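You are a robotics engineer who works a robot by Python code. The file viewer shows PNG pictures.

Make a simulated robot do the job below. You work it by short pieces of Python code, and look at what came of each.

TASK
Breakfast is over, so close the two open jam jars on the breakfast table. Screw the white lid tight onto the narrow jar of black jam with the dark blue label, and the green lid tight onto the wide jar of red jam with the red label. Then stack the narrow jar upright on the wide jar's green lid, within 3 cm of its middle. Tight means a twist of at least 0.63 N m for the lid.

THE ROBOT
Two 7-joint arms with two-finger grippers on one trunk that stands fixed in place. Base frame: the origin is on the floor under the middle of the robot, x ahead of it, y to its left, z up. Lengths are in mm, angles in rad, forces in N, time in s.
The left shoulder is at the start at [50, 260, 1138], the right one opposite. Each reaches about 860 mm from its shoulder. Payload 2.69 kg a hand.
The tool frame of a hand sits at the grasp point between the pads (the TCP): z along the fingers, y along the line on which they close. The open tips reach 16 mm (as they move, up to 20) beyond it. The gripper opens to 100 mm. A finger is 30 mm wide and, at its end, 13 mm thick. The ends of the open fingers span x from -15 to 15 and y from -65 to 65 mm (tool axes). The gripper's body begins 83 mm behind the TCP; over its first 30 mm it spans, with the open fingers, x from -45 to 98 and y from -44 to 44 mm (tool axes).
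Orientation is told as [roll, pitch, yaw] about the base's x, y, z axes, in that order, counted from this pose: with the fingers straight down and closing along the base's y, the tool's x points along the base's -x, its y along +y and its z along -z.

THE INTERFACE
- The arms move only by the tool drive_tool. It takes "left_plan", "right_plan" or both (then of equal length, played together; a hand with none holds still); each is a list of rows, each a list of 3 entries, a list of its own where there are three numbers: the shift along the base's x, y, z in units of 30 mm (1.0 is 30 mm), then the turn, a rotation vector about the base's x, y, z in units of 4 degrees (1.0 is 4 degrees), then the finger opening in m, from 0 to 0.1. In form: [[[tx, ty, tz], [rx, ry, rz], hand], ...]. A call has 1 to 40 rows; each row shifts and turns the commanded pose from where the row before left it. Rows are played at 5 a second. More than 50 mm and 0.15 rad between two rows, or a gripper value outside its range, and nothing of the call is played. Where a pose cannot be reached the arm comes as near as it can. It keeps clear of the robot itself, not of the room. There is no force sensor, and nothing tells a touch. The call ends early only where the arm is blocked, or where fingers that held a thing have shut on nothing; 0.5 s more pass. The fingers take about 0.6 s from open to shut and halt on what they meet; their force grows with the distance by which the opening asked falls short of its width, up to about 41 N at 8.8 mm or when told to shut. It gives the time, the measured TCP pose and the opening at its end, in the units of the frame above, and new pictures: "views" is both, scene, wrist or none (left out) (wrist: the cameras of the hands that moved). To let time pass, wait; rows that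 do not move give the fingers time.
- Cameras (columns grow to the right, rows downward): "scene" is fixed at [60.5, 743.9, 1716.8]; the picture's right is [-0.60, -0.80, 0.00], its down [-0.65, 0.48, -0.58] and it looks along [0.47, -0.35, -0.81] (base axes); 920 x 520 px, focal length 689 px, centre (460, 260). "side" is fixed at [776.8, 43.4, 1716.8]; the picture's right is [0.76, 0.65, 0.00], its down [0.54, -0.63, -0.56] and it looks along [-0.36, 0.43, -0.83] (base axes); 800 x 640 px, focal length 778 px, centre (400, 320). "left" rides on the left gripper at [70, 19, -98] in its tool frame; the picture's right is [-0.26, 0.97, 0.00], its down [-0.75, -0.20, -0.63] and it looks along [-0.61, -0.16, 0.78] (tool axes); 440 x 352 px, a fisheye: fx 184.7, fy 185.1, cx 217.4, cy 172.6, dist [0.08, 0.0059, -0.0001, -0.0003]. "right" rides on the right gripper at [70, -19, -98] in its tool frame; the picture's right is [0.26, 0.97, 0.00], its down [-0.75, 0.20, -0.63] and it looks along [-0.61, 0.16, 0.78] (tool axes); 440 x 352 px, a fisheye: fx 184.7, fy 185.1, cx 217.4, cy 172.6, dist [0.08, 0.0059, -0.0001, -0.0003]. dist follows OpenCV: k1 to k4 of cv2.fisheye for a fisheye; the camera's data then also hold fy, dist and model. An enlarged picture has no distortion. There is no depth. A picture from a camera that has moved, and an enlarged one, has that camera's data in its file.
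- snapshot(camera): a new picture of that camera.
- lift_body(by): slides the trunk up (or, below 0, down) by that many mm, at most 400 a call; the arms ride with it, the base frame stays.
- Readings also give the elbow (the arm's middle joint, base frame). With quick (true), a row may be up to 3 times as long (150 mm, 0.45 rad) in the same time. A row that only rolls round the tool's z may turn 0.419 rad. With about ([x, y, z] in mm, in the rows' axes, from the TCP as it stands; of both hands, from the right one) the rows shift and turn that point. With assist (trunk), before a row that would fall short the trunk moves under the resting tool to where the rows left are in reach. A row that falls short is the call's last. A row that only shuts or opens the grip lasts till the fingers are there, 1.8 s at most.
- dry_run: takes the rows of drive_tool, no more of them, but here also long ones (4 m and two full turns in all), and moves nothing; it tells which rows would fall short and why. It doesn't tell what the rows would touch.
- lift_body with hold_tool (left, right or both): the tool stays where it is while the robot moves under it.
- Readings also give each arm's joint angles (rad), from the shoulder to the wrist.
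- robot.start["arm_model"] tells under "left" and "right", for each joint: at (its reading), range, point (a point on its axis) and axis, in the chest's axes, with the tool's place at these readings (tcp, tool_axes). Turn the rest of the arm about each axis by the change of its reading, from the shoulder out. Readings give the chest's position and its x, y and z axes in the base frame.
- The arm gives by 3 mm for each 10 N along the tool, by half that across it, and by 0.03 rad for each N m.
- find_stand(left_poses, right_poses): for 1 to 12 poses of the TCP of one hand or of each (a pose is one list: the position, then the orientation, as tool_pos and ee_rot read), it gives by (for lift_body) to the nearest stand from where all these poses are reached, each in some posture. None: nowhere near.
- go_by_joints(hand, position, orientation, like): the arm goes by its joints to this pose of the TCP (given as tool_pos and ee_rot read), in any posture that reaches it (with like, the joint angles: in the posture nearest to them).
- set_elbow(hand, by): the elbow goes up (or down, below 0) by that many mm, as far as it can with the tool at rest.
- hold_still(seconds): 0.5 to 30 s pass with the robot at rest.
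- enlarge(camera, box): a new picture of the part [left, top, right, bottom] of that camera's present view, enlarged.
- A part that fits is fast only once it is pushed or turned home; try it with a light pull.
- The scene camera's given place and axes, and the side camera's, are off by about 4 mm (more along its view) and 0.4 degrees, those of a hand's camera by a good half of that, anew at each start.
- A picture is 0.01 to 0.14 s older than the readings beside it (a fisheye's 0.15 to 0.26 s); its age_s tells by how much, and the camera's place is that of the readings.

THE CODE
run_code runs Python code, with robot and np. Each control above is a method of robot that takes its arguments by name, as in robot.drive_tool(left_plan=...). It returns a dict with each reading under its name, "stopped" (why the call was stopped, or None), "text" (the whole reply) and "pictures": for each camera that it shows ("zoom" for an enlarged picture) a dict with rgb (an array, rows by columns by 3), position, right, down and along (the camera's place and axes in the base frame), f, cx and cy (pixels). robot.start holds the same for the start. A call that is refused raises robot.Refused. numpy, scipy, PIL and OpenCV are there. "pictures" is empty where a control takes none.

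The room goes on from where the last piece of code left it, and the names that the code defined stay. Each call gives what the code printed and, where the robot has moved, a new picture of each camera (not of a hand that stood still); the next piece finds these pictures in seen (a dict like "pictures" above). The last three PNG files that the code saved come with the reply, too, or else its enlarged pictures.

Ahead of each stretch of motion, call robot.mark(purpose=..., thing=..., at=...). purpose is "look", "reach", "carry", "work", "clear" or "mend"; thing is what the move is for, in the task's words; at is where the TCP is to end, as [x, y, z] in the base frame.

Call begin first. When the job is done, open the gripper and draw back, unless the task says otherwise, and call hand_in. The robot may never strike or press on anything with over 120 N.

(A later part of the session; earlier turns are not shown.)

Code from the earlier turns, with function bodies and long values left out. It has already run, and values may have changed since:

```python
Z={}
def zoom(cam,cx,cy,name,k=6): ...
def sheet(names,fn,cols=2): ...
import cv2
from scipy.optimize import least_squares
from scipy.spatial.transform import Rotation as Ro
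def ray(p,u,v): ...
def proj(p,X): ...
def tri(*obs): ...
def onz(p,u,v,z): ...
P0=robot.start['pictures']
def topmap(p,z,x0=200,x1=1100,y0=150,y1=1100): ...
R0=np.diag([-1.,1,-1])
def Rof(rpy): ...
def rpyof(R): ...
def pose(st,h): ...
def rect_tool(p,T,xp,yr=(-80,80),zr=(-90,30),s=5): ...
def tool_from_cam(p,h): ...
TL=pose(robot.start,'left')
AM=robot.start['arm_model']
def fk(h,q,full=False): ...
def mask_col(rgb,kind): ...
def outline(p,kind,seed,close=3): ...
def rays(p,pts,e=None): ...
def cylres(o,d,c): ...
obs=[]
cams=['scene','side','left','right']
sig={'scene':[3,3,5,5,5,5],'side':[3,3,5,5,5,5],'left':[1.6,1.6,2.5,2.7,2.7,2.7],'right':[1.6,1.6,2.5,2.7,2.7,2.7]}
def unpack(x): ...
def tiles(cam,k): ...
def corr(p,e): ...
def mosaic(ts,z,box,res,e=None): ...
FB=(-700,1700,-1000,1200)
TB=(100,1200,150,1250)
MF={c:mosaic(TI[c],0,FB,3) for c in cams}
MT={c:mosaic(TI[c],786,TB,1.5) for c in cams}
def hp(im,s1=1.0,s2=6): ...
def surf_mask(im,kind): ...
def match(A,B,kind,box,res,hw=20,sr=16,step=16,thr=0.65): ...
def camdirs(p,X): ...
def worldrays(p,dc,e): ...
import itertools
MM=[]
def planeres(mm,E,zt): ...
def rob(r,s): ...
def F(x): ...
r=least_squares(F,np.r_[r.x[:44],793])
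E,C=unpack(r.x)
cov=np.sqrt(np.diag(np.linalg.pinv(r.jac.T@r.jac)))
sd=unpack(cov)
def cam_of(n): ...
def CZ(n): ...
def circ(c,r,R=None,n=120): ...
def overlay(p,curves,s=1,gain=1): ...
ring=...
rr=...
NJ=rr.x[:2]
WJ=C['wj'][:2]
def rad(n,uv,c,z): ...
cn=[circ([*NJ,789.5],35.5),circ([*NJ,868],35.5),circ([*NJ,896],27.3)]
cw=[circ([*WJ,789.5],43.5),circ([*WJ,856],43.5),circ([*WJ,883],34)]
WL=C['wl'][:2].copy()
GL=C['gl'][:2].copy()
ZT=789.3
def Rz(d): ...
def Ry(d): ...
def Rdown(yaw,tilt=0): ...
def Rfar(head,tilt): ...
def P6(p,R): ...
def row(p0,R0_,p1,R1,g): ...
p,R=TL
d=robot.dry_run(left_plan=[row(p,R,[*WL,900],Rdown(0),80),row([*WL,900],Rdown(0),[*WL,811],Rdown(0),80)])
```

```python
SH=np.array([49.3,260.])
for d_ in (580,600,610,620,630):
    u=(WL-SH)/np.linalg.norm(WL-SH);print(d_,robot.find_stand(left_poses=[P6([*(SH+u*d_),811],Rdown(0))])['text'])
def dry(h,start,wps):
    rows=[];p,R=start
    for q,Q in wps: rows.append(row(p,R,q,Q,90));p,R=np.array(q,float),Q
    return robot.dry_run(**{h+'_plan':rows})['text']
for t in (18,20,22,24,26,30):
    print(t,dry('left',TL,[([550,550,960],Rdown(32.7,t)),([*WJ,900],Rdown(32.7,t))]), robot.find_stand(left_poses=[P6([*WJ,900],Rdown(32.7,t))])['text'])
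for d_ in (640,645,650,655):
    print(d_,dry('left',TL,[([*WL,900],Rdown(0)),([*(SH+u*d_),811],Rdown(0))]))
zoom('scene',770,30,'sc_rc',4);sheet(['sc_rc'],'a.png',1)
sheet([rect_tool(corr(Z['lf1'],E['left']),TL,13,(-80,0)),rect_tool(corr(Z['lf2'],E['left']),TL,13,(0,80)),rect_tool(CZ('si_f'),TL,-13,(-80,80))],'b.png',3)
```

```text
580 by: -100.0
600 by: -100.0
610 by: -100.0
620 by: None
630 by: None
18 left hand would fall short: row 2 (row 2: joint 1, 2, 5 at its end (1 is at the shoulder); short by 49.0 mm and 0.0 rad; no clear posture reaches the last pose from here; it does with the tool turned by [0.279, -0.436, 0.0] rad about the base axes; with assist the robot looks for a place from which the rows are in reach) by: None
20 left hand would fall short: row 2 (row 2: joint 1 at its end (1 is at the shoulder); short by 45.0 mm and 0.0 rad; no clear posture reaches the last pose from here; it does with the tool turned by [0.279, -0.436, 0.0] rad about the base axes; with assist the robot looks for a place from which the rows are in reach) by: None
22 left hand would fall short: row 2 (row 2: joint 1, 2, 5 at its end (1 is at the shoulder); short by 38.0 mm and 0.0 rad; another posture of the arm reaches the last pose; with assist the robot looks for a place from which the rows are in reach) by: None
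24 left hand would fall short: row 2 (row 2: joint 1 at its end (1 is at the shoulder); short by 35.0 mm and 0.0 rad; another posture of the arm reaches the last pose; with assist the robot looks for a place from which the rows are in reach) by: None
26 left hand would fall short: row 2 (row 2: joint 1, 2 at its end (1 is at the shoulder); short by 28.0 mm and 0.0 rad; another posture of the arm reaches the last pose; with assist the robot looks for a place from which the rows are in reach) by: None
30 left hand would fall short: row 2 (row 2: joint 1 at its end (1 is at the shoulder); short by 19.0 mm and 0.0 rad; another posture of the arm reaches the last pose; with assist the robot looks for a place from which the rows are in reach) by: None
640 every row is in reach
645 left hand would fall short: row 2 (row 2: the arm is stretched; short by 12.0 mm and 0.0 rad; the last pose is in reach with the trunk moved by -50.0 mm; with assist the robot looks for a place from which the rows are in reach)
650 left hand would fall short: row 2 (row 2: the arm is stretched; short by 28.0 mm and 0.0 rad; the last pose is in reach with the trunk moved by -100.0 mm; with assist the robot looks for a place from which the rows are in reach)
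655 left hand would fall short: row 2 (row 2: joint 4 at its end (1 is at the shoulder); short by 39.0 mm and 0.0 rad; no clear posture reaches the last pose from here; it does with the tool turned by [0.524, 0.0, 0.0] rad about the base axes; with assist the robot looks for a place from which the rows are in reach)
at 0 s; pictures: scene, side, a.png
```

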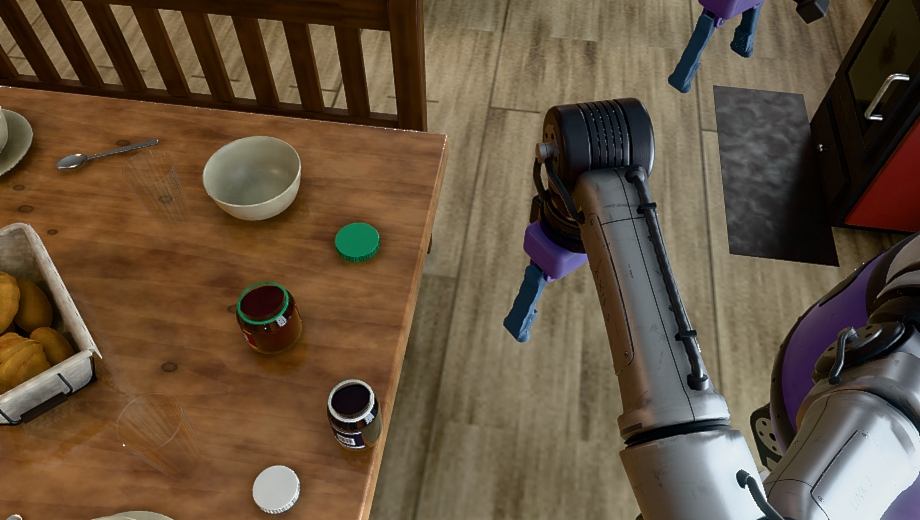

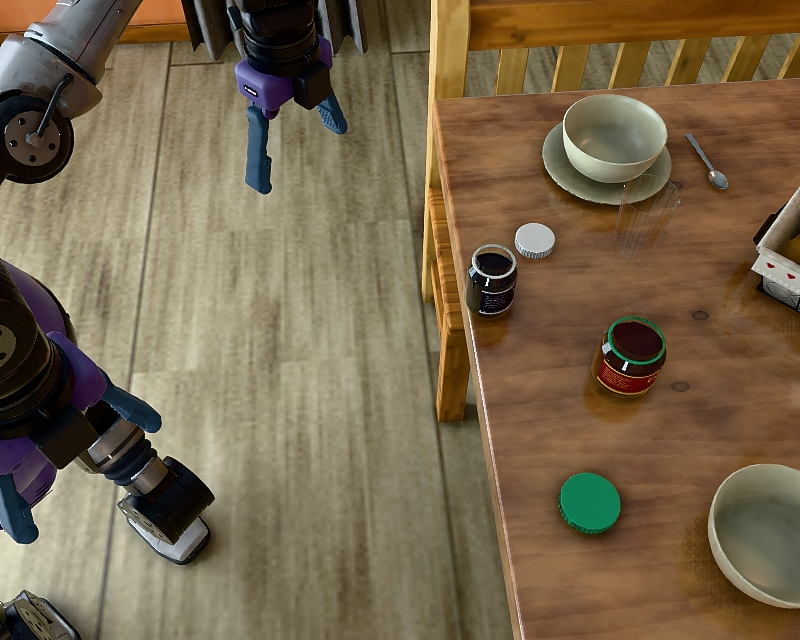

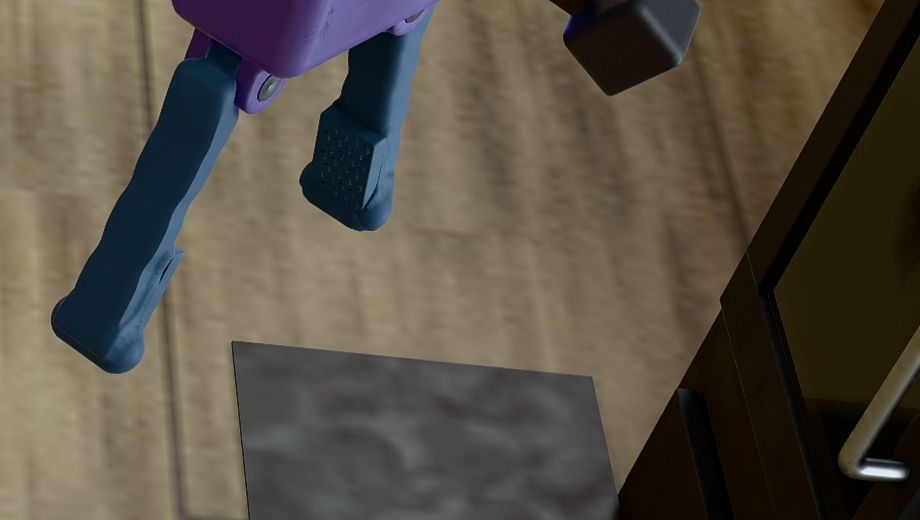

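```python
def ik(h,p,R,q0,chest,sw=None):
    rg=np.array(AM[h]['range']);ch=np.array([-0.7,0,chest])
    def f(q):
        P,RR,pts,ax=fk(h,q,True)
        r=[P+ch-p,300*Ro.from_matrix(RR@R.T).as_rotvec(),0.3*(q-q0)]
        if sw is not None: r.append([1.0*(swivel(h,q)-sw)])
        return np.concatenate(r)
    r=least_squares(f,np.clip(q0,rg[:,0]+1e-3,rg[:,1]-1e-3),bounds=(rg[:,0],rg[:,1]));return r.x,np.linalg.norm(r.fun[:6])
def swivel(h,q):
    P,RR,pts,ax=fk(h,q,True);u=pts[5]-pts[1];u/=np.linalg.norm(u);e=pts[3]-pts[1];e-=u*(e@u)
    dn=np.array([0,0,-1.]);dn-=u*(dn@u);dn/=np.linalg.norm(dn);out=np.cross(u,dn)*(1 if h=='left' else -1)
    return np.degrees(np.arctan2(e@out,e@dn))
qs=np.array(robot.start['left_joint angles']);print(swivel('left',qs),swivel('right',np.array(robot.start['right_joint angles'])))
CH=1075
for sw in(60,80,100):
    q,e=ik('left',[WL[0]-8,WL[1]-10,925],Rdown(45),np.array([1.5,1.15,-1.4,0.6,1.6,-1.6,0]),CH,sw);print(sw,q,e)
    print(np.array([fk('left',qs+(q-qs)*t)[0]+[0,0,CH] for t in np.linspace(0,1,9)]).round().T)
q,e=ik('left',[WL[0]-8,WL[1]-10,925],Rdown(45),q,CH,80);Q1=q.copy()
seq=[('wl',[*WL,811],Rdown(45),80),('nj',[*NJ,925],Rdown(45),80),('nj',[*NJ,925],Rdown(-45),80),('nj',[*NJ,925],Rdown(-135),80),('sw',[*(NJ-25),910],Rfar(45,30),80),('sw',[*(NJ-35),870],Rfar(45,60),70),('side',[*NJ,830],Rfar(45,85),60),('M',[500,120,850],Rfar(-30,85),60),('put',[400,745,830],Rfar(55,85),60),('up',[450,550,930],Rfar(40,60),70),('gl',[*GL,812],Rfar(35,24),80),('wj',[*(WJ-2),905],Rfar(45,24),80),('wside',[*WJ,830],Rfar(40,80),70)]
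for n,p,R,sw in seq:
    q,e=ik('left',p,R,q,CH,sw);print(n,q,round(e,2))
q=np.array(robot.start['right_joint angles'])
for yaw in(50,-30,-110,-190,-270):
    q,e=ik('right',[500,120,930],Rdown(yaw),q,CH);print(yaw,q,round(e,2))
```

```text
95.2148739518344 91.33987569285081
60 [ 1.335  1.203 -0.826  0.696  1.102 -1.829  0.184] 0.0010163274898626771
[[ 302.  333.  355.  373.  388.  401.  412.  422.  429.]
 [ 437.  496.  556.  612.  660.  697.  724.  742.  754.]
 [1081. 1088. 1082. 1064. 1036. 1003.  970.  942.  925.]]
80 [ 1.651  1.252 -1.453  0.696  1.437 -1.714  0.221] 0.00028013611883749155
[[ 302.  328.  349.  367.  385.  401.  416.  425.  429.]
 [ 437.  493.  549.  598.  638.  671.  698.  724.  754.]
 [1081. 1077. 1059. 1030.  994.  960.  933.  919.  925.]]
100 [ 2.003  1.227 -2.115  0.695  1.765 -1.594  0.217] 0.001429970504944558
[[ 302.  323.  344.  365.  387.  408.  424.  432.  429.]
 [ 437.  490.  538.  577.  606.  632.  661.  701.  754.]
 [1081. 1065. 1033.  991.  948.  911.  890.  892.  925.]]
wl [ 1.234  1.154 -1.116  0.529  1.378 -1.528  0.135] 0.0
nj [ 1.472  1.366 -1.274  1.28   1.493 -1.757  0.689] 0.0
nj [ 1.472  1.366 -1.274  1.279  1.493 -1.757 -0.882] 0.0
nj [ 1.473  1.366 -1.274  1.279  1.493 -1.757 -2.453] 0.0
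sw [ 2.477  1.726 -2.342  1.922  1.054 -1.455 -2.125] 0.0
sw [ 2.463  2.046 -2.566  2.202  0.219 -1.223 -1.893] 5.23
side [ 1.893  1.609 -2.566  1.971 -0.404 -1.226 -0.969] 21.29
M [ 0.358  0.81  -0.909  2.147 -0.477 -0.527 -1.894] 0.0
put [-0.415  0.772  0.453  1.718 -0.58  -0.757 -1.683] 0.0
up [-0.301  1.182  0.367  2.236  0.337 -1.392 -1.985] 0.0
gl [ 1.379  0.531 -1.34   0.599  1.094 -1.185 -2.413] 0.0
wj [ 1.552  0.771 -1.381  0.471  1.21  -1.268 -2.639] 0.0
wside [ 0.648  0.92  -0.683  1.161 -0.378 -0.724 -1.57 ] 0.0
50 [ 1.672 -0.216 -1.518  0.978 -1.506  1.651 -2.815] 0.0
-30 [ 1.688 -0.215 -1.545  0.979 -1.476  1.635 -1.42 ] 0.0
-110 [ 1.712 -0.215 -1.585  0.979 -1.432  1.611 -0.026] 0.0
-190 [ 1.746 -0.216 -1.642  0.979 -1.368  1.576  1.364] 0.0
-270 [ 1.796 -0.222 -1.725  0.978 -1.275  1.528  2.748] 0.0
at 0 s; pictures: none, as the robot has not moved
```

View /workdir/runs/start0/b.png

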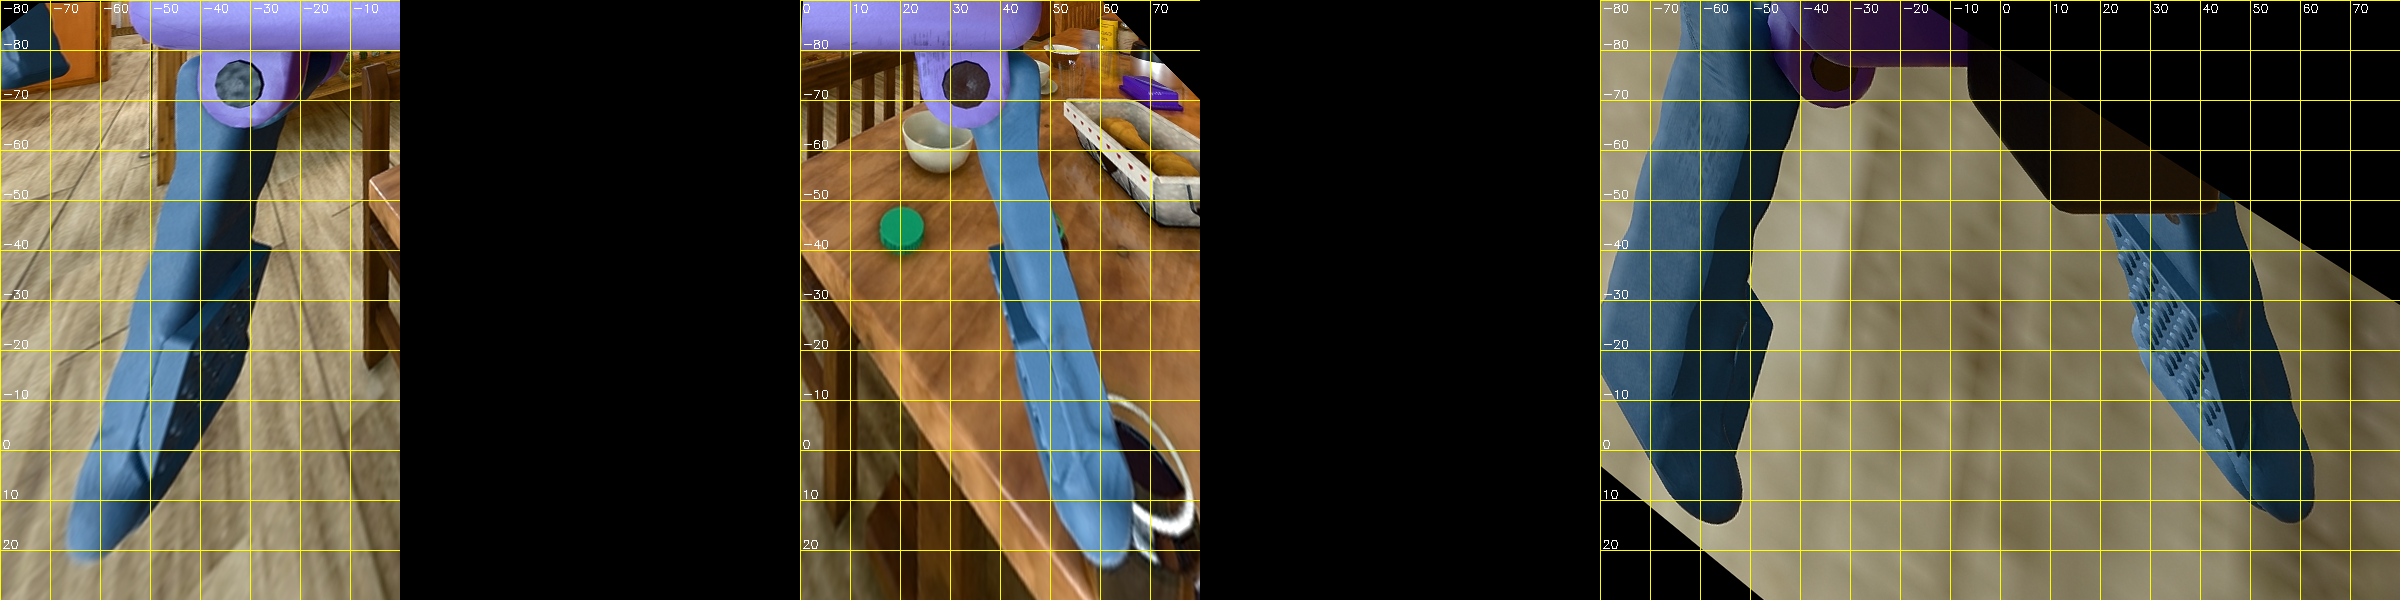

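```python
CH=1093
PRE=np.array([418,739,985.])
Q1,e=ik('left',PRE,Rdown(45),np.array([1.3,1.2,-0.8,0.7,1.1,-1.8,0.2]),CH,62);print(Q1,e)
print(np.array([fk('left',qs+(Q1-qs)*t)[0]+[0,0,CH] for t in np.linspace(0,1,9)]).round().T)
assert e<1 and abs(Q1[5])<1.97
robot.mark(purpose='reach',thing='white lid',at=[float(WL[0]),float(WL[1]),811.0])
st=robot.lift_body(by=-45);print(st['text'])
st=robot.go_by_joints(hand='left',position=PRE.tolist(),orientation=rpyof(Rdown(45)).tolist(),like=Q1.tolist());print(st['text'])
```

```text
[ 1.451  1.267 -0.945  0.819  1.179 -1.91   0.258] 0.00017163164464641424
[[ 302.  327.  345.  360.  374.  387.  399.  411.  419.]
 [ 437.  493.  549.  600.  644.  678.  705.  724.  739.]
 [1099. 1105. 1100. 1084. 1061. 1035. 1010.  993.  985.]]
clock: 1.2
left_tool_pos: [300.9, 436.6, 1098.8]
left_ee_rot: [0.004, 0.001, 0.0]
left_opening: 99.8
left_joint angles: [0.394, 1.979, 0.059, 2.049, 2.138, -1.791, 0.471]
left_elbow: [20.4, 562.1, 1222.3]
right_tool_pos: [440.3, 68.2, 1128.2]
right_ee_rot: [0.0, 0.001, -0.002]
right_opening: 100.2
right_joint angles: [1.948, -0.066, -1.314, 1.176, -1.293, 1.915, -1.799]
right_elbow: [350.8, -215.9, 1221.2]
trunk travel left (down, up): [-151.0, 171.0]
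chest position: [-0.1, -0.3, 1093.4]
chest axes: [[1.0, 0.0, 0.0002], [0.0, 1.0, 0.0001], [-0.0002, -0.0001, 1.0]]
clock: 3.8
left_tool_pos: [417.3, 739.7, 985.3]
left_ee_rot: [0.003, 0.001, 0.79]
left_opening: 99.8
left_joint angles: [1.391, 1.257, -0.852, 0.822, 1.134, -1.925, 0.255]
left_elbow: [163.8, 566.7, 1088.6]
right_tool_pos: [440.1, 68.4, 1127.6]
right_ee_rot: [0.0, 0.001, -0.002]
right_opening: 100.2
right_joint angles: [1.95, -0.065, -1.321, 1.18, -1.29, 1.908, -1.799]
right_elbow: [353.2, -217.3, 1221.4]
trunk travel left (down, up): [-151.0, 171.0]
chest position: [0.0, -0.8, 1095.1]
chest axes: [[1.0, 0.0, -0.0002], [0.0, 1.0, 0.0], [0.0002, 0.0, 1.0]]
at 4 s; pictures: scene, right, left, side
```

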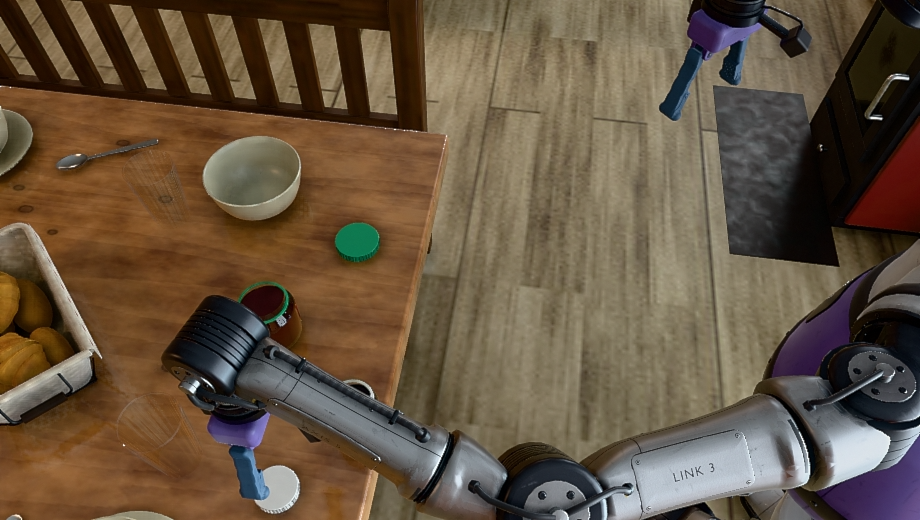

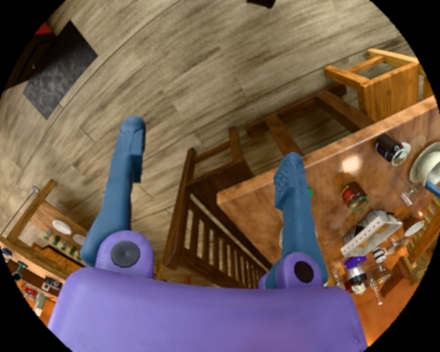

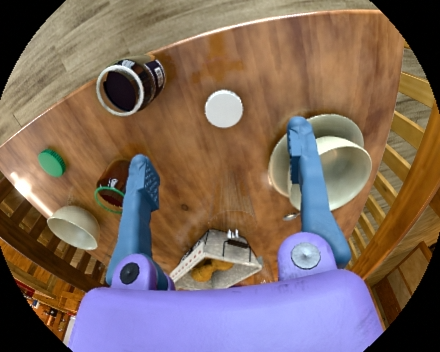

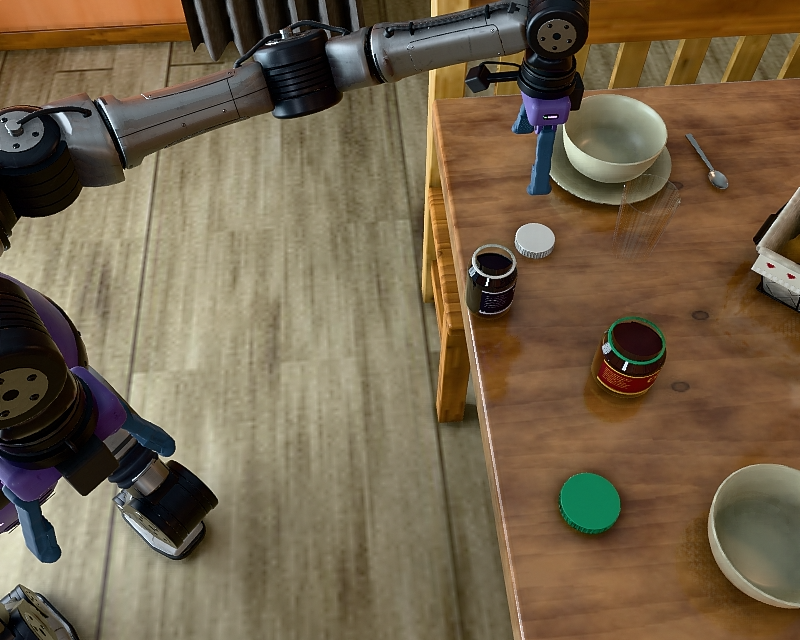

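```python
def look(cam,X,name,k=4):
    p=robot.snapshot(camera=cam)['pictures'][cam] if cam in('left','right') else P0[cam]
    u,v=proj(p,X)[0];zoom(cam,u,v,name,k)
    Z[name]['base']={a:b for a,b in p.items()}
    return Z[name]
def corr2(p,e,base):
    # correction e is in the axes of the un-enlarged camera
    Rb=np.c_[base['right'],base['down'],base['along']];D=Rb@Ro.from_rotvec(e[3:]/1000).as_matrix()@np.linalg.inv(Rb)
    q=dict(p);q['position']=np.array(p['position'])+Rb@e[:3]
    for k in('right','down','along'):q[k]=D@p[k]
    return q
z=look('left',[*WL,800],'l_wl2',5);b=z['base']
print({k:(z[k],b[k]) for k in('position','right','down','along','cx','cy')})
T=pose(st,'left');print(T[1].T@(b['position']-T[0]),rpyof(tool_from_cam(b,'left')[1]))
pts=outline(z,'w',proj(z,[*WL,800])[0])
o,d=rays(corr2(z,E['left'],b),pts)
rr=least_squares(lambda c:cylres(o,d,[c[0],c[1],789.6,803.1,c[2]]),[*WL,30]);print(rr.x,rr.fun.std(),WL)
z2=look('left',[*NJ,880],'l_nj2',3.5)
cn=[circ([*NJ,789.5],33.3),circ([*NJ,884],29.2),circ([*NJ,898.5],27.3)]
sheet([overlay(corr2(z,E['left'],b),[circ([*WL,803.1],29.8)],2),overlay(corr2(z2,E['left'],b),cn,2)],'a.png')
```

```text
{'position': (array([ 354.4,  704.9, 1083. ]), array([ 354.4,  704.9, 1083. ])), 'right': (array([-0.503,  0.864,  0.002]), array([-0.503,  0.864,  0.002])), 'down': (array([0.673, 0.391, 0.627]), array([0.673, 0.391, 0.627])), 'along': (array([ 0.542,  0.317, -0.779]), array([ 0.542,  0.317, -0.779])), 'cx': (190.8, 217.4), 'cy': (532.3, 172.6)}
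[ 69.09  20.48 -97.57] [0.002 0.002 0.789]
[437.764 764.605  29.8  ] 0.1747583178506615 [436.226 763.57 ]
at 4 s; pictures: a.png
```

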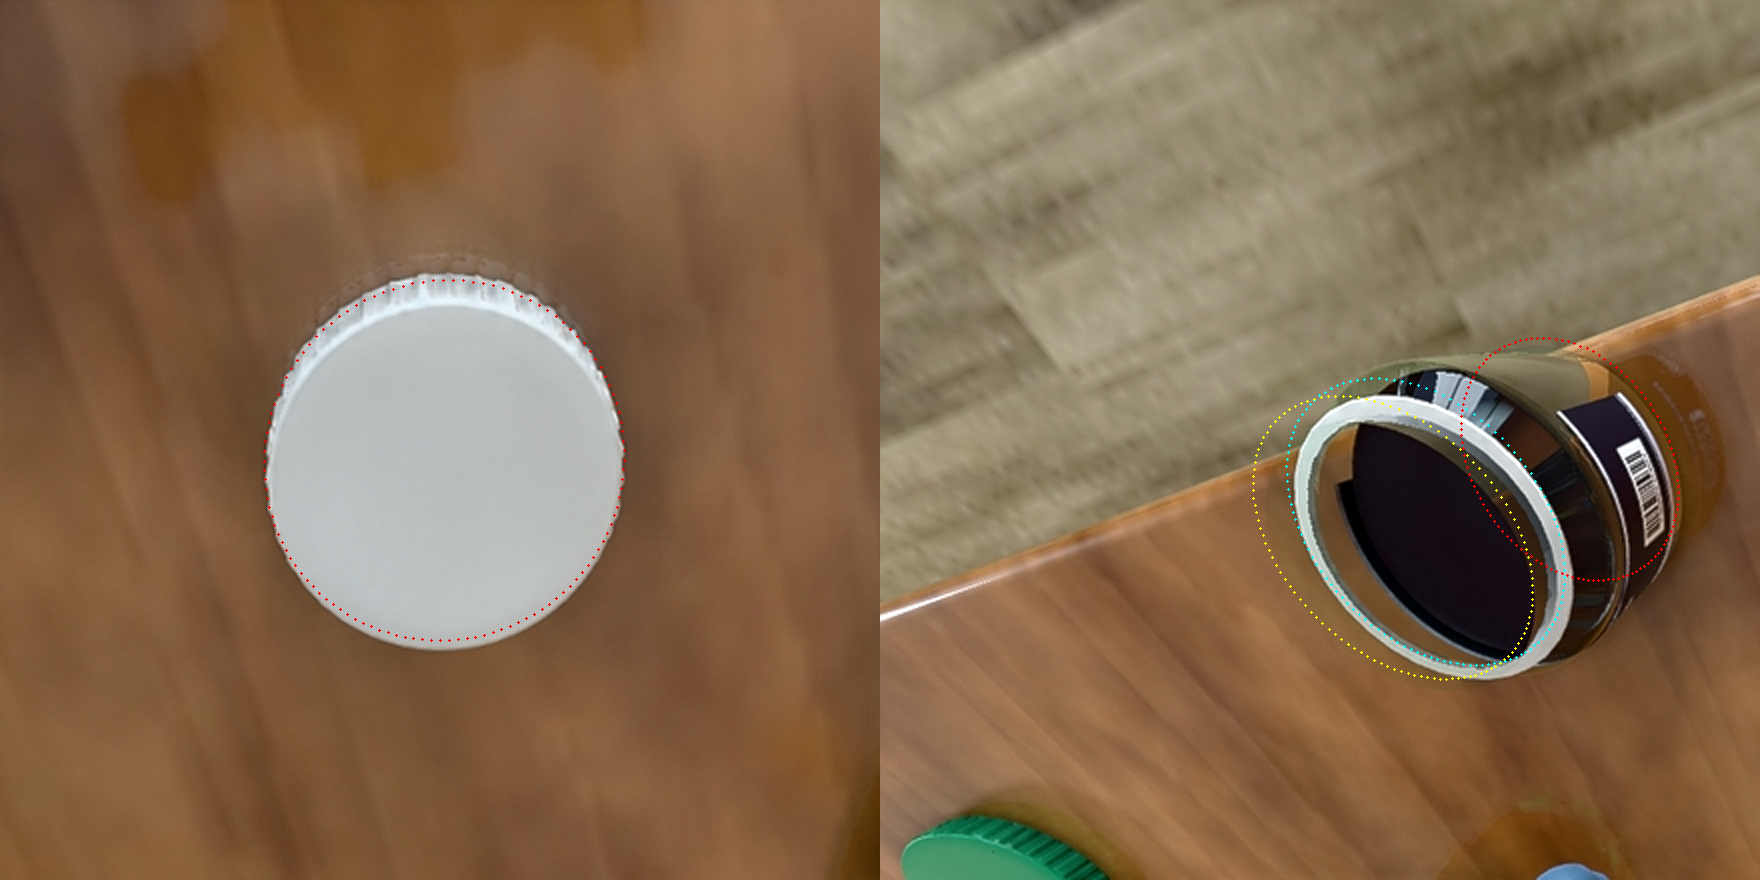

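```python
from scipy.interpolate import CubicSpline, PchipInterpolator
from scipy.spatial.transform import Slerp
CMD={'left':[PRE.copy(),Rdown(45),100.],'right':[np.array([440.1,68.4,1128.]),Rdown(0),100.]}
def path(h,wps,v=36,w=6.5,ramp=3,endslow=None,start=None,n=None,blend=0.9):
    """wps: (pos,R,opening). v mm/row, w deg/row; corners are rounded, speed eased"""
    W=[tuple(start or CMD[h])]+[(np.array(p,float),R,g) for p,R,g in wps]
    s=[0]
    for a,b in zip(W,W[1:]): s.append(s[-1]+max(np.linalg.norm(b[0]-a[0])/v,np.degrees(Ro.from_matrix(b[1]@a[1].T).magnitude())/w,0.05))
    s=np.array(s);L=s[-1]
    N=n or int(np.ceil(L+(ramp+(endslow or ramp))/2))
    t=(np.arange(N)+.5);vel=np.minimum(1,np.minimum(t/ramp,(N-t)/(endslow or ramp)));u=np.cumsum(vel);u=np.minimum(u/u[-1]*L,L)
    Pp=PchipInterpolator(s,np.array([a[0] for a in W]))(u);Rr=Slerp(s,Ro.from_matrix([a[1] for a in W]))(u).as_matrix();G=np.interp(u,s,[a[2] for a in W])
    return [(Pp[i],Rr[i],G[i]) for i in range(N)]
def torows(h,tr,start=None):
    p,R,_=start or CMD[h];rows=[]
    for q,Q,g in tr: rows.append(row(p,R,q,Q,g));p,R=q,Q
    return rows
def brief(st,hs=('left',)):
    print('t',st['clock'],'stopped',st['stopped'],'chest',st['chest position'])
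    for h in hs:
        p,R=pose(st,h);print(h,p,'err',p-CMD[h][0],'rot err',Ro.from_matrix(R@CMD[h][1].T).as_rotvec(),'open',st[h+'_opening'],'q',st[h+'_joint angles'],'elbow',st[h+'_elbow'])
def play(left=None,right=None,check=True,show=None):
    global st
    tr={h:list(t) for h,t in(('left',left),('right',right)) if t};N=max(len(t) for t in tr.values())
    for h in tr: tr[h]+= [tr[h][-1]]*(N-len(tr[h]))
    for i in range(0,N,40):
        kw={h+'_plan':torows(h,t[i:i+40]) for h,t in tr.items()}
        if check:
            tx=robot.dry_run(**kw)['text']
            if not tx.startswith('every row'): raise RuntimeError(tx)
        st=robot.drive_tool(**kw)
        for h,t in tr.items(): CMD[h]=list(t[i:i+40][-1])
        if st['stopped'] or 'short' in st['text']: print(st['text']);brief(st,tr);raise RuntimeError('stopped')
    brief(st,show or tr);return st
def grip(h,g,n=1): return [(CMD[h][0],CMD[h][1],g)]*n
G1=np.array([437,764.1,811.3])
tr=path('left',[(G1+[-2,-3,60],Rdown(45),84),(G1,Rdown(45),80)],v=30,endslow=5)
play(tr)
z=look('left',[*WL,800],'l_wl3',2.2);look('side',[*WL,805],'si_wl3',6);look('scene',[*WL,805],'sc_wl3',6)
sheet(['si_wl3',cv2.resize(z['rgb'],None,fx=1.45,fy=1.45),'sc_wl3'],'a.png')
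```

```text
t 6.1 stopped None chest [0.0, -0.8, 1095.1]
left [437.3 763.4 811.6] err [ 0.3 -0.7  0.3] rot err [-0.001  0.004  0.003] open 79.9 q [1.107, 1.096, -0.824, 0.482, 1.185, -1.539, 0.103] elbow [204.0, 548.8, 1033.5]
at 6 s; pictures: scene, left, side, a.png
```

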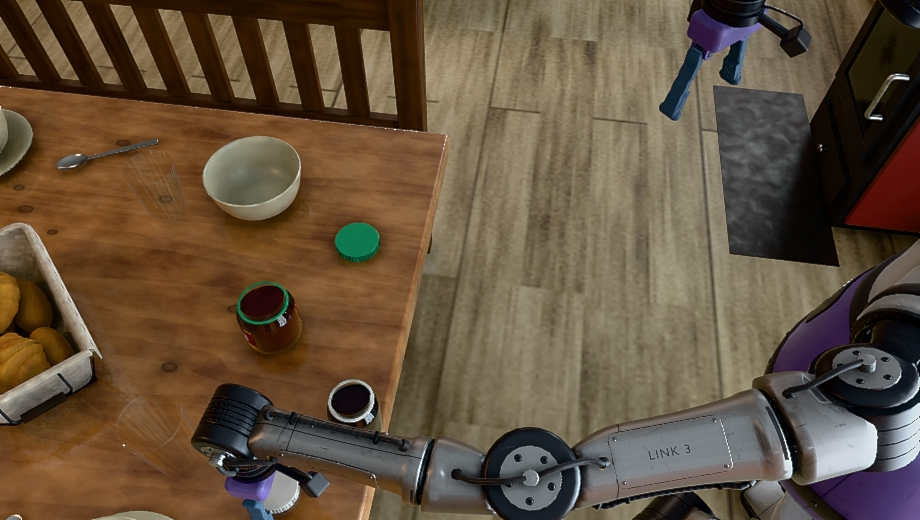

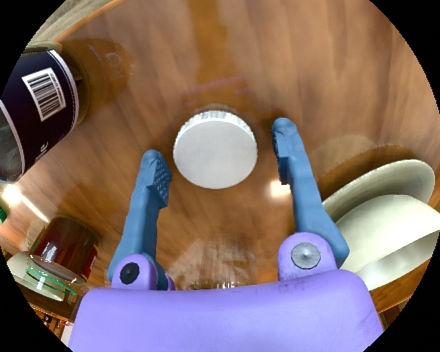

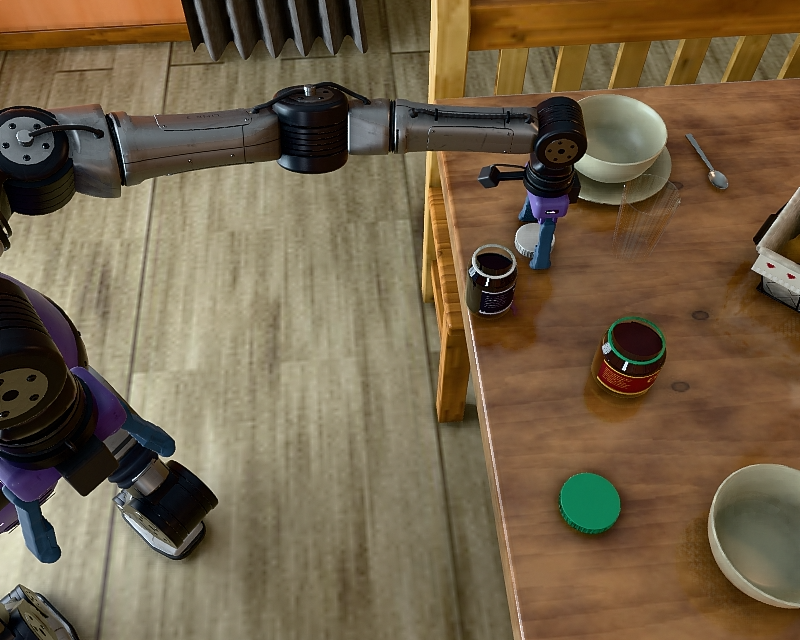

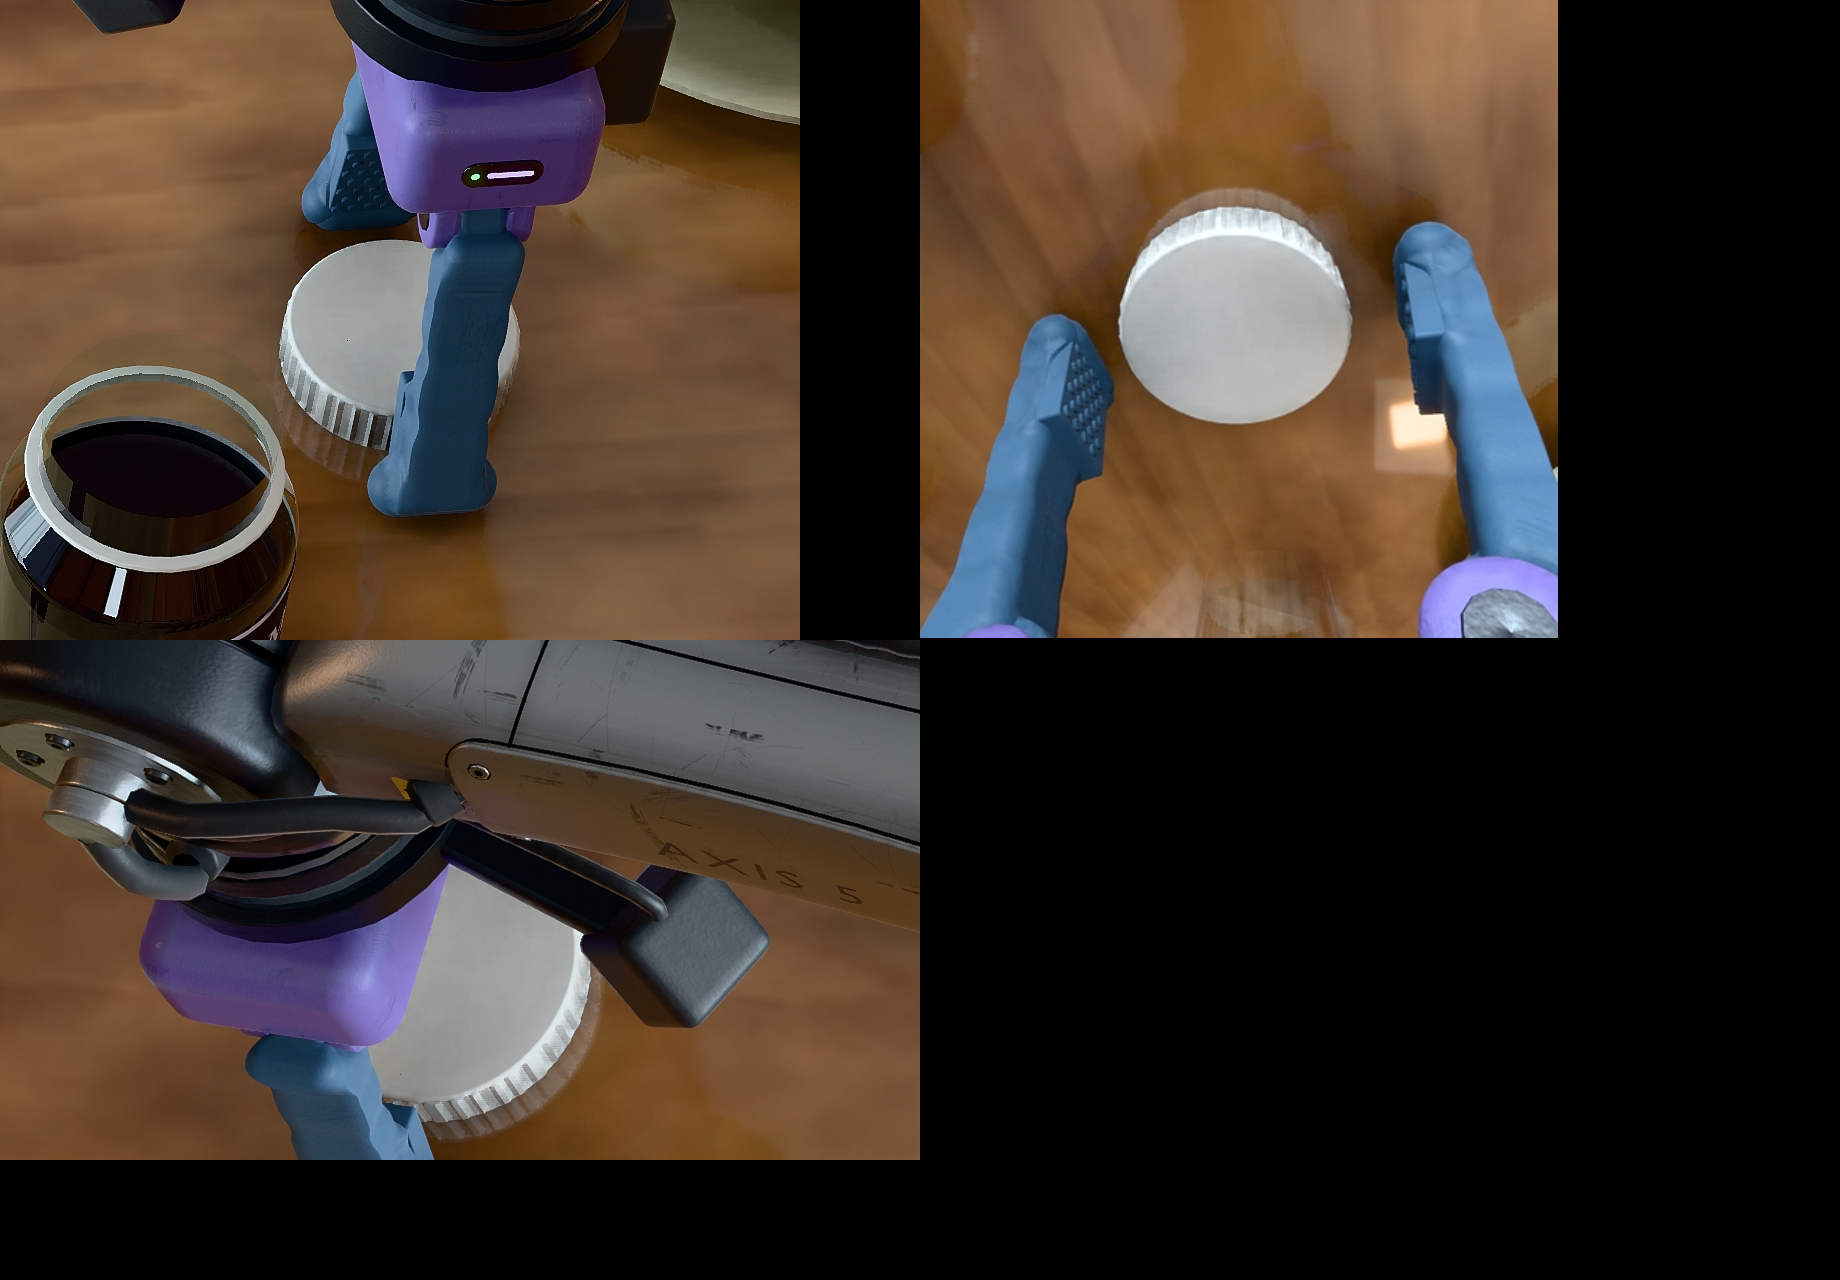

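```python
def toolcam(p,h):
    sg=1 if h=='left' else -1;a=np.radians(15)*sg;b=np.radians(39)
    r=np.array([-np.sin(a),np.cos(a),0]);al=np.array([-np.sin(b)*np.cos(a),-np.sin(b)*np.sin(a),np.cos(b)])
    q=dict(p);q.update(position=np.array([70,19.*sg,-98]),right=r,along=al,down=np.cross(al,r));return corr(q,E[h])
def lid_in_tool(z,h,kind,r,guess=(0,0,8),free=False):
    q=toolcam(z,h);pts=outline(z,kind,proj(q,guess)[0]);o,d=rays(q,pts)
    rr=least_squares(lambda c:cylres(o,d,[c[0],c[1],c[2],c[2]+13.5,r]),guess,loss='cauchy',f_scale=.3);return rr.x,np.median(abs(rr.fun))
print(lid_in_tool(Z['l_wl3'],'left','w',29.8))
Rt=CMD['left'][1]
for uv in[(368,487),(496,480),(302,205),(435,516),(350,230)]:
    print(uv,[(Rt.T@(onz(CZ('si_wl3'),*uv,zz)-[*WL,811.3])) for zz in(792,798)])
```

```text
(array([-1.05 , -2.676,  9.195]), np.float64(0.1655714656870746))
(368, 487) [array([ 14.784, -41.936,  19.3  ]), array([ 16.445, -46.546,  13.3  ])]
(496, 480) [array([-17.861, -42.436,  19.3  ]), array([-15.988, -47.043,  13.3  ])]
(302, 205) [array([15.385, 53.033, 19.3  ]), array([17.042, 47.806, 13.3  ])]
(435, 516) [array([ -0.361, -52.512,  19.3  ]), array([  1.399, -57.053,  13.3  ])]
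(350, 230) [array([ 4.286, 43.335, 19.3  ]), array([ 6.016, 38.171, 13.3  ])]
at 6 s; pictures: none, as the robot has not moved
```

```python
play(grip('left',50))
z=look('left',[*WL,800],'l_wl4',2.2);look('side',[*WL,805],'si_wl4',6)
print(lid_in_tool(z,'left','w',29.8))
sheet(['si_wl4',cv2.resize(z['rgb'],None,fx=1.45,fy=1.45)],'a.png')
```

```text
t 7.3 stopped None chest [-0.1, -0.8, 1095.0]
left [436.5 764.4 811.4] err [-0.5  0.3  0.1] rot err [-0.001  0.004  0.003] open 57.8 q [1.107, 1.098, -0.824, 0.483, 1.185, -1.538, 0.101] elbow [198.6, 547.8, 1031.6]
(array([-1.046, -1.3  ,  7.167]), np.float64(0.1633509637089361))
at 7 s; pictures: scene, left, side, a.png
```

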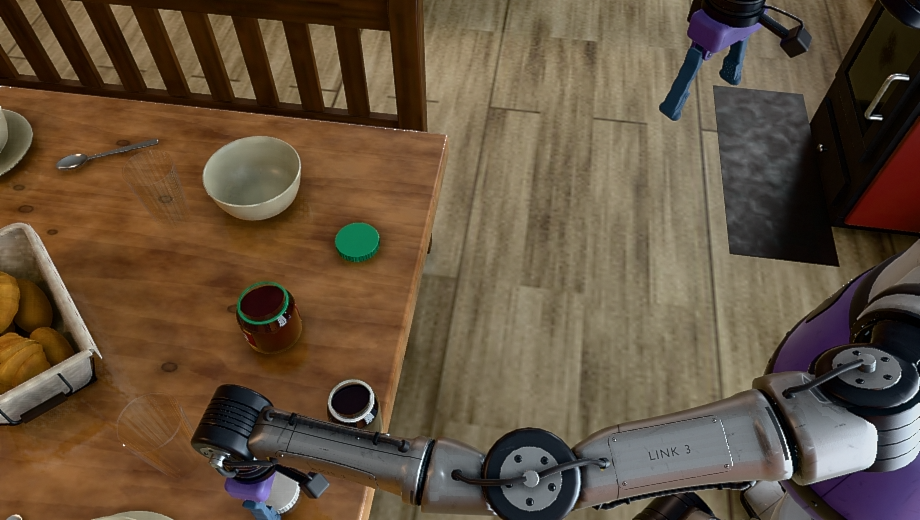

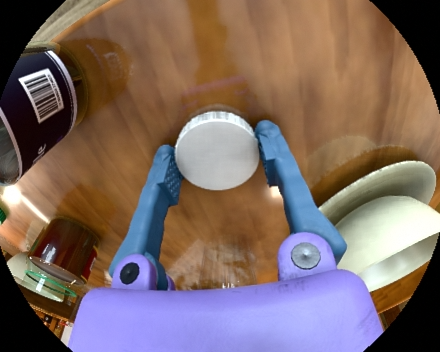

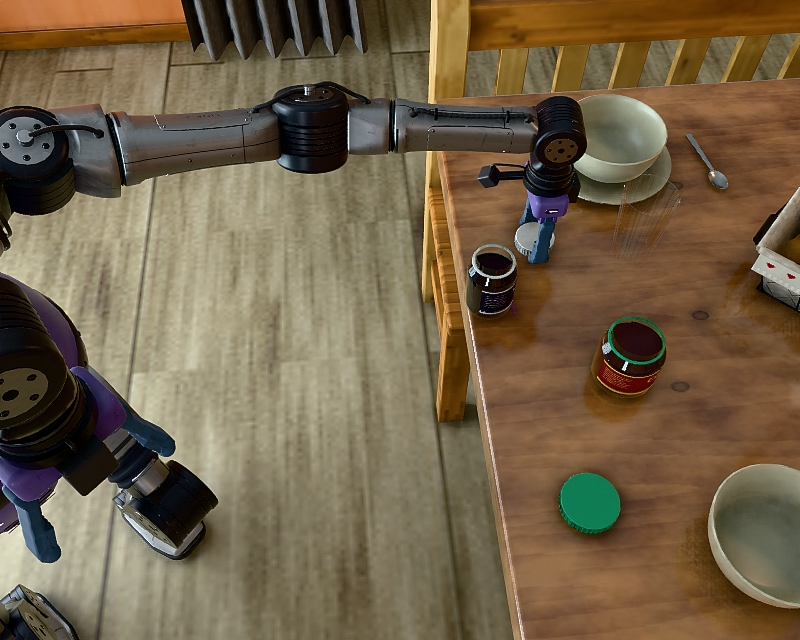

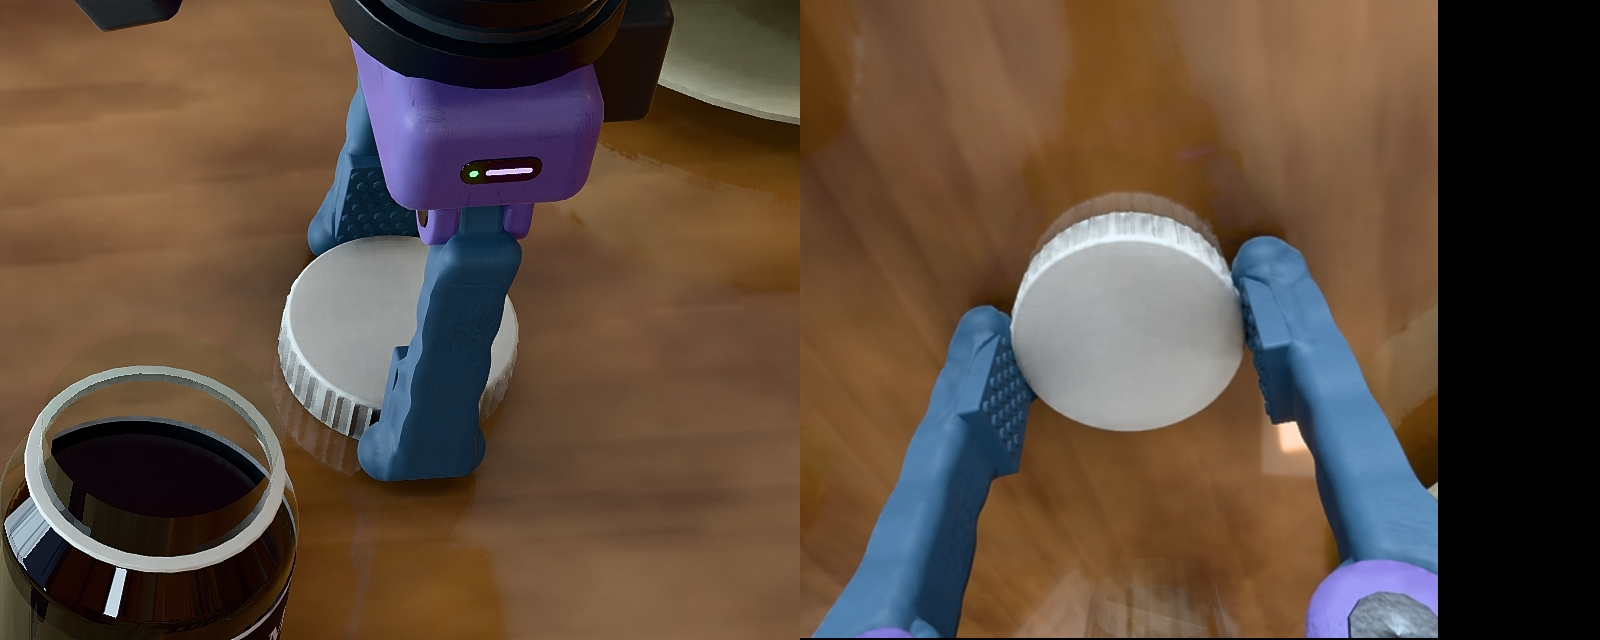

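```python
H1=np.array([448.0,629.6,929.])
robot.mark(purpose='carry',thing='white lid',at=[448.0,629.6,911.0])
p0=CMD['left'][0]
play(path('left',[(p0+[0,-6,50],Rdown(45),50),([440,728,938],Rdown(45),50),([446,660,946],Rdown(45),50),(H1,Rdown(45),50)],v=28,endslow=5))
z=look('left',[*NJ,905],'l_h1',2.6);look('side',[*NJ,890],'si_h1',6);look('scene',[*NJ,890],'sc_h1',6);look('right',[*NJ,890],'r_h1',6)
print(lid_in_tool(z,'left','w',29.8))
sheet(['si_h1',cv2.resize(z['rgb'],None,fx=1.45,fy=1.45),'sc_h1','r_h1'],'a.png')
```

```text
t 10.4 stopped None chest [-0.7, 1.3, 1093.0]
left [448.6 630.6 928. ] err [ 0.6  1.  -1. ] rot err [-0.001  0.004  0.003] open 57.8 q [1.103, 1.325, -0.834, 1.278, 1.379, -1.808, 0.677] elbow [141.8, 576.5, 1064.4]
(array([-3.562, -1.733,  9.535]), np.float64(0.5973080418815879))
at 10 s; pictures: scene, left, side, a.png
```

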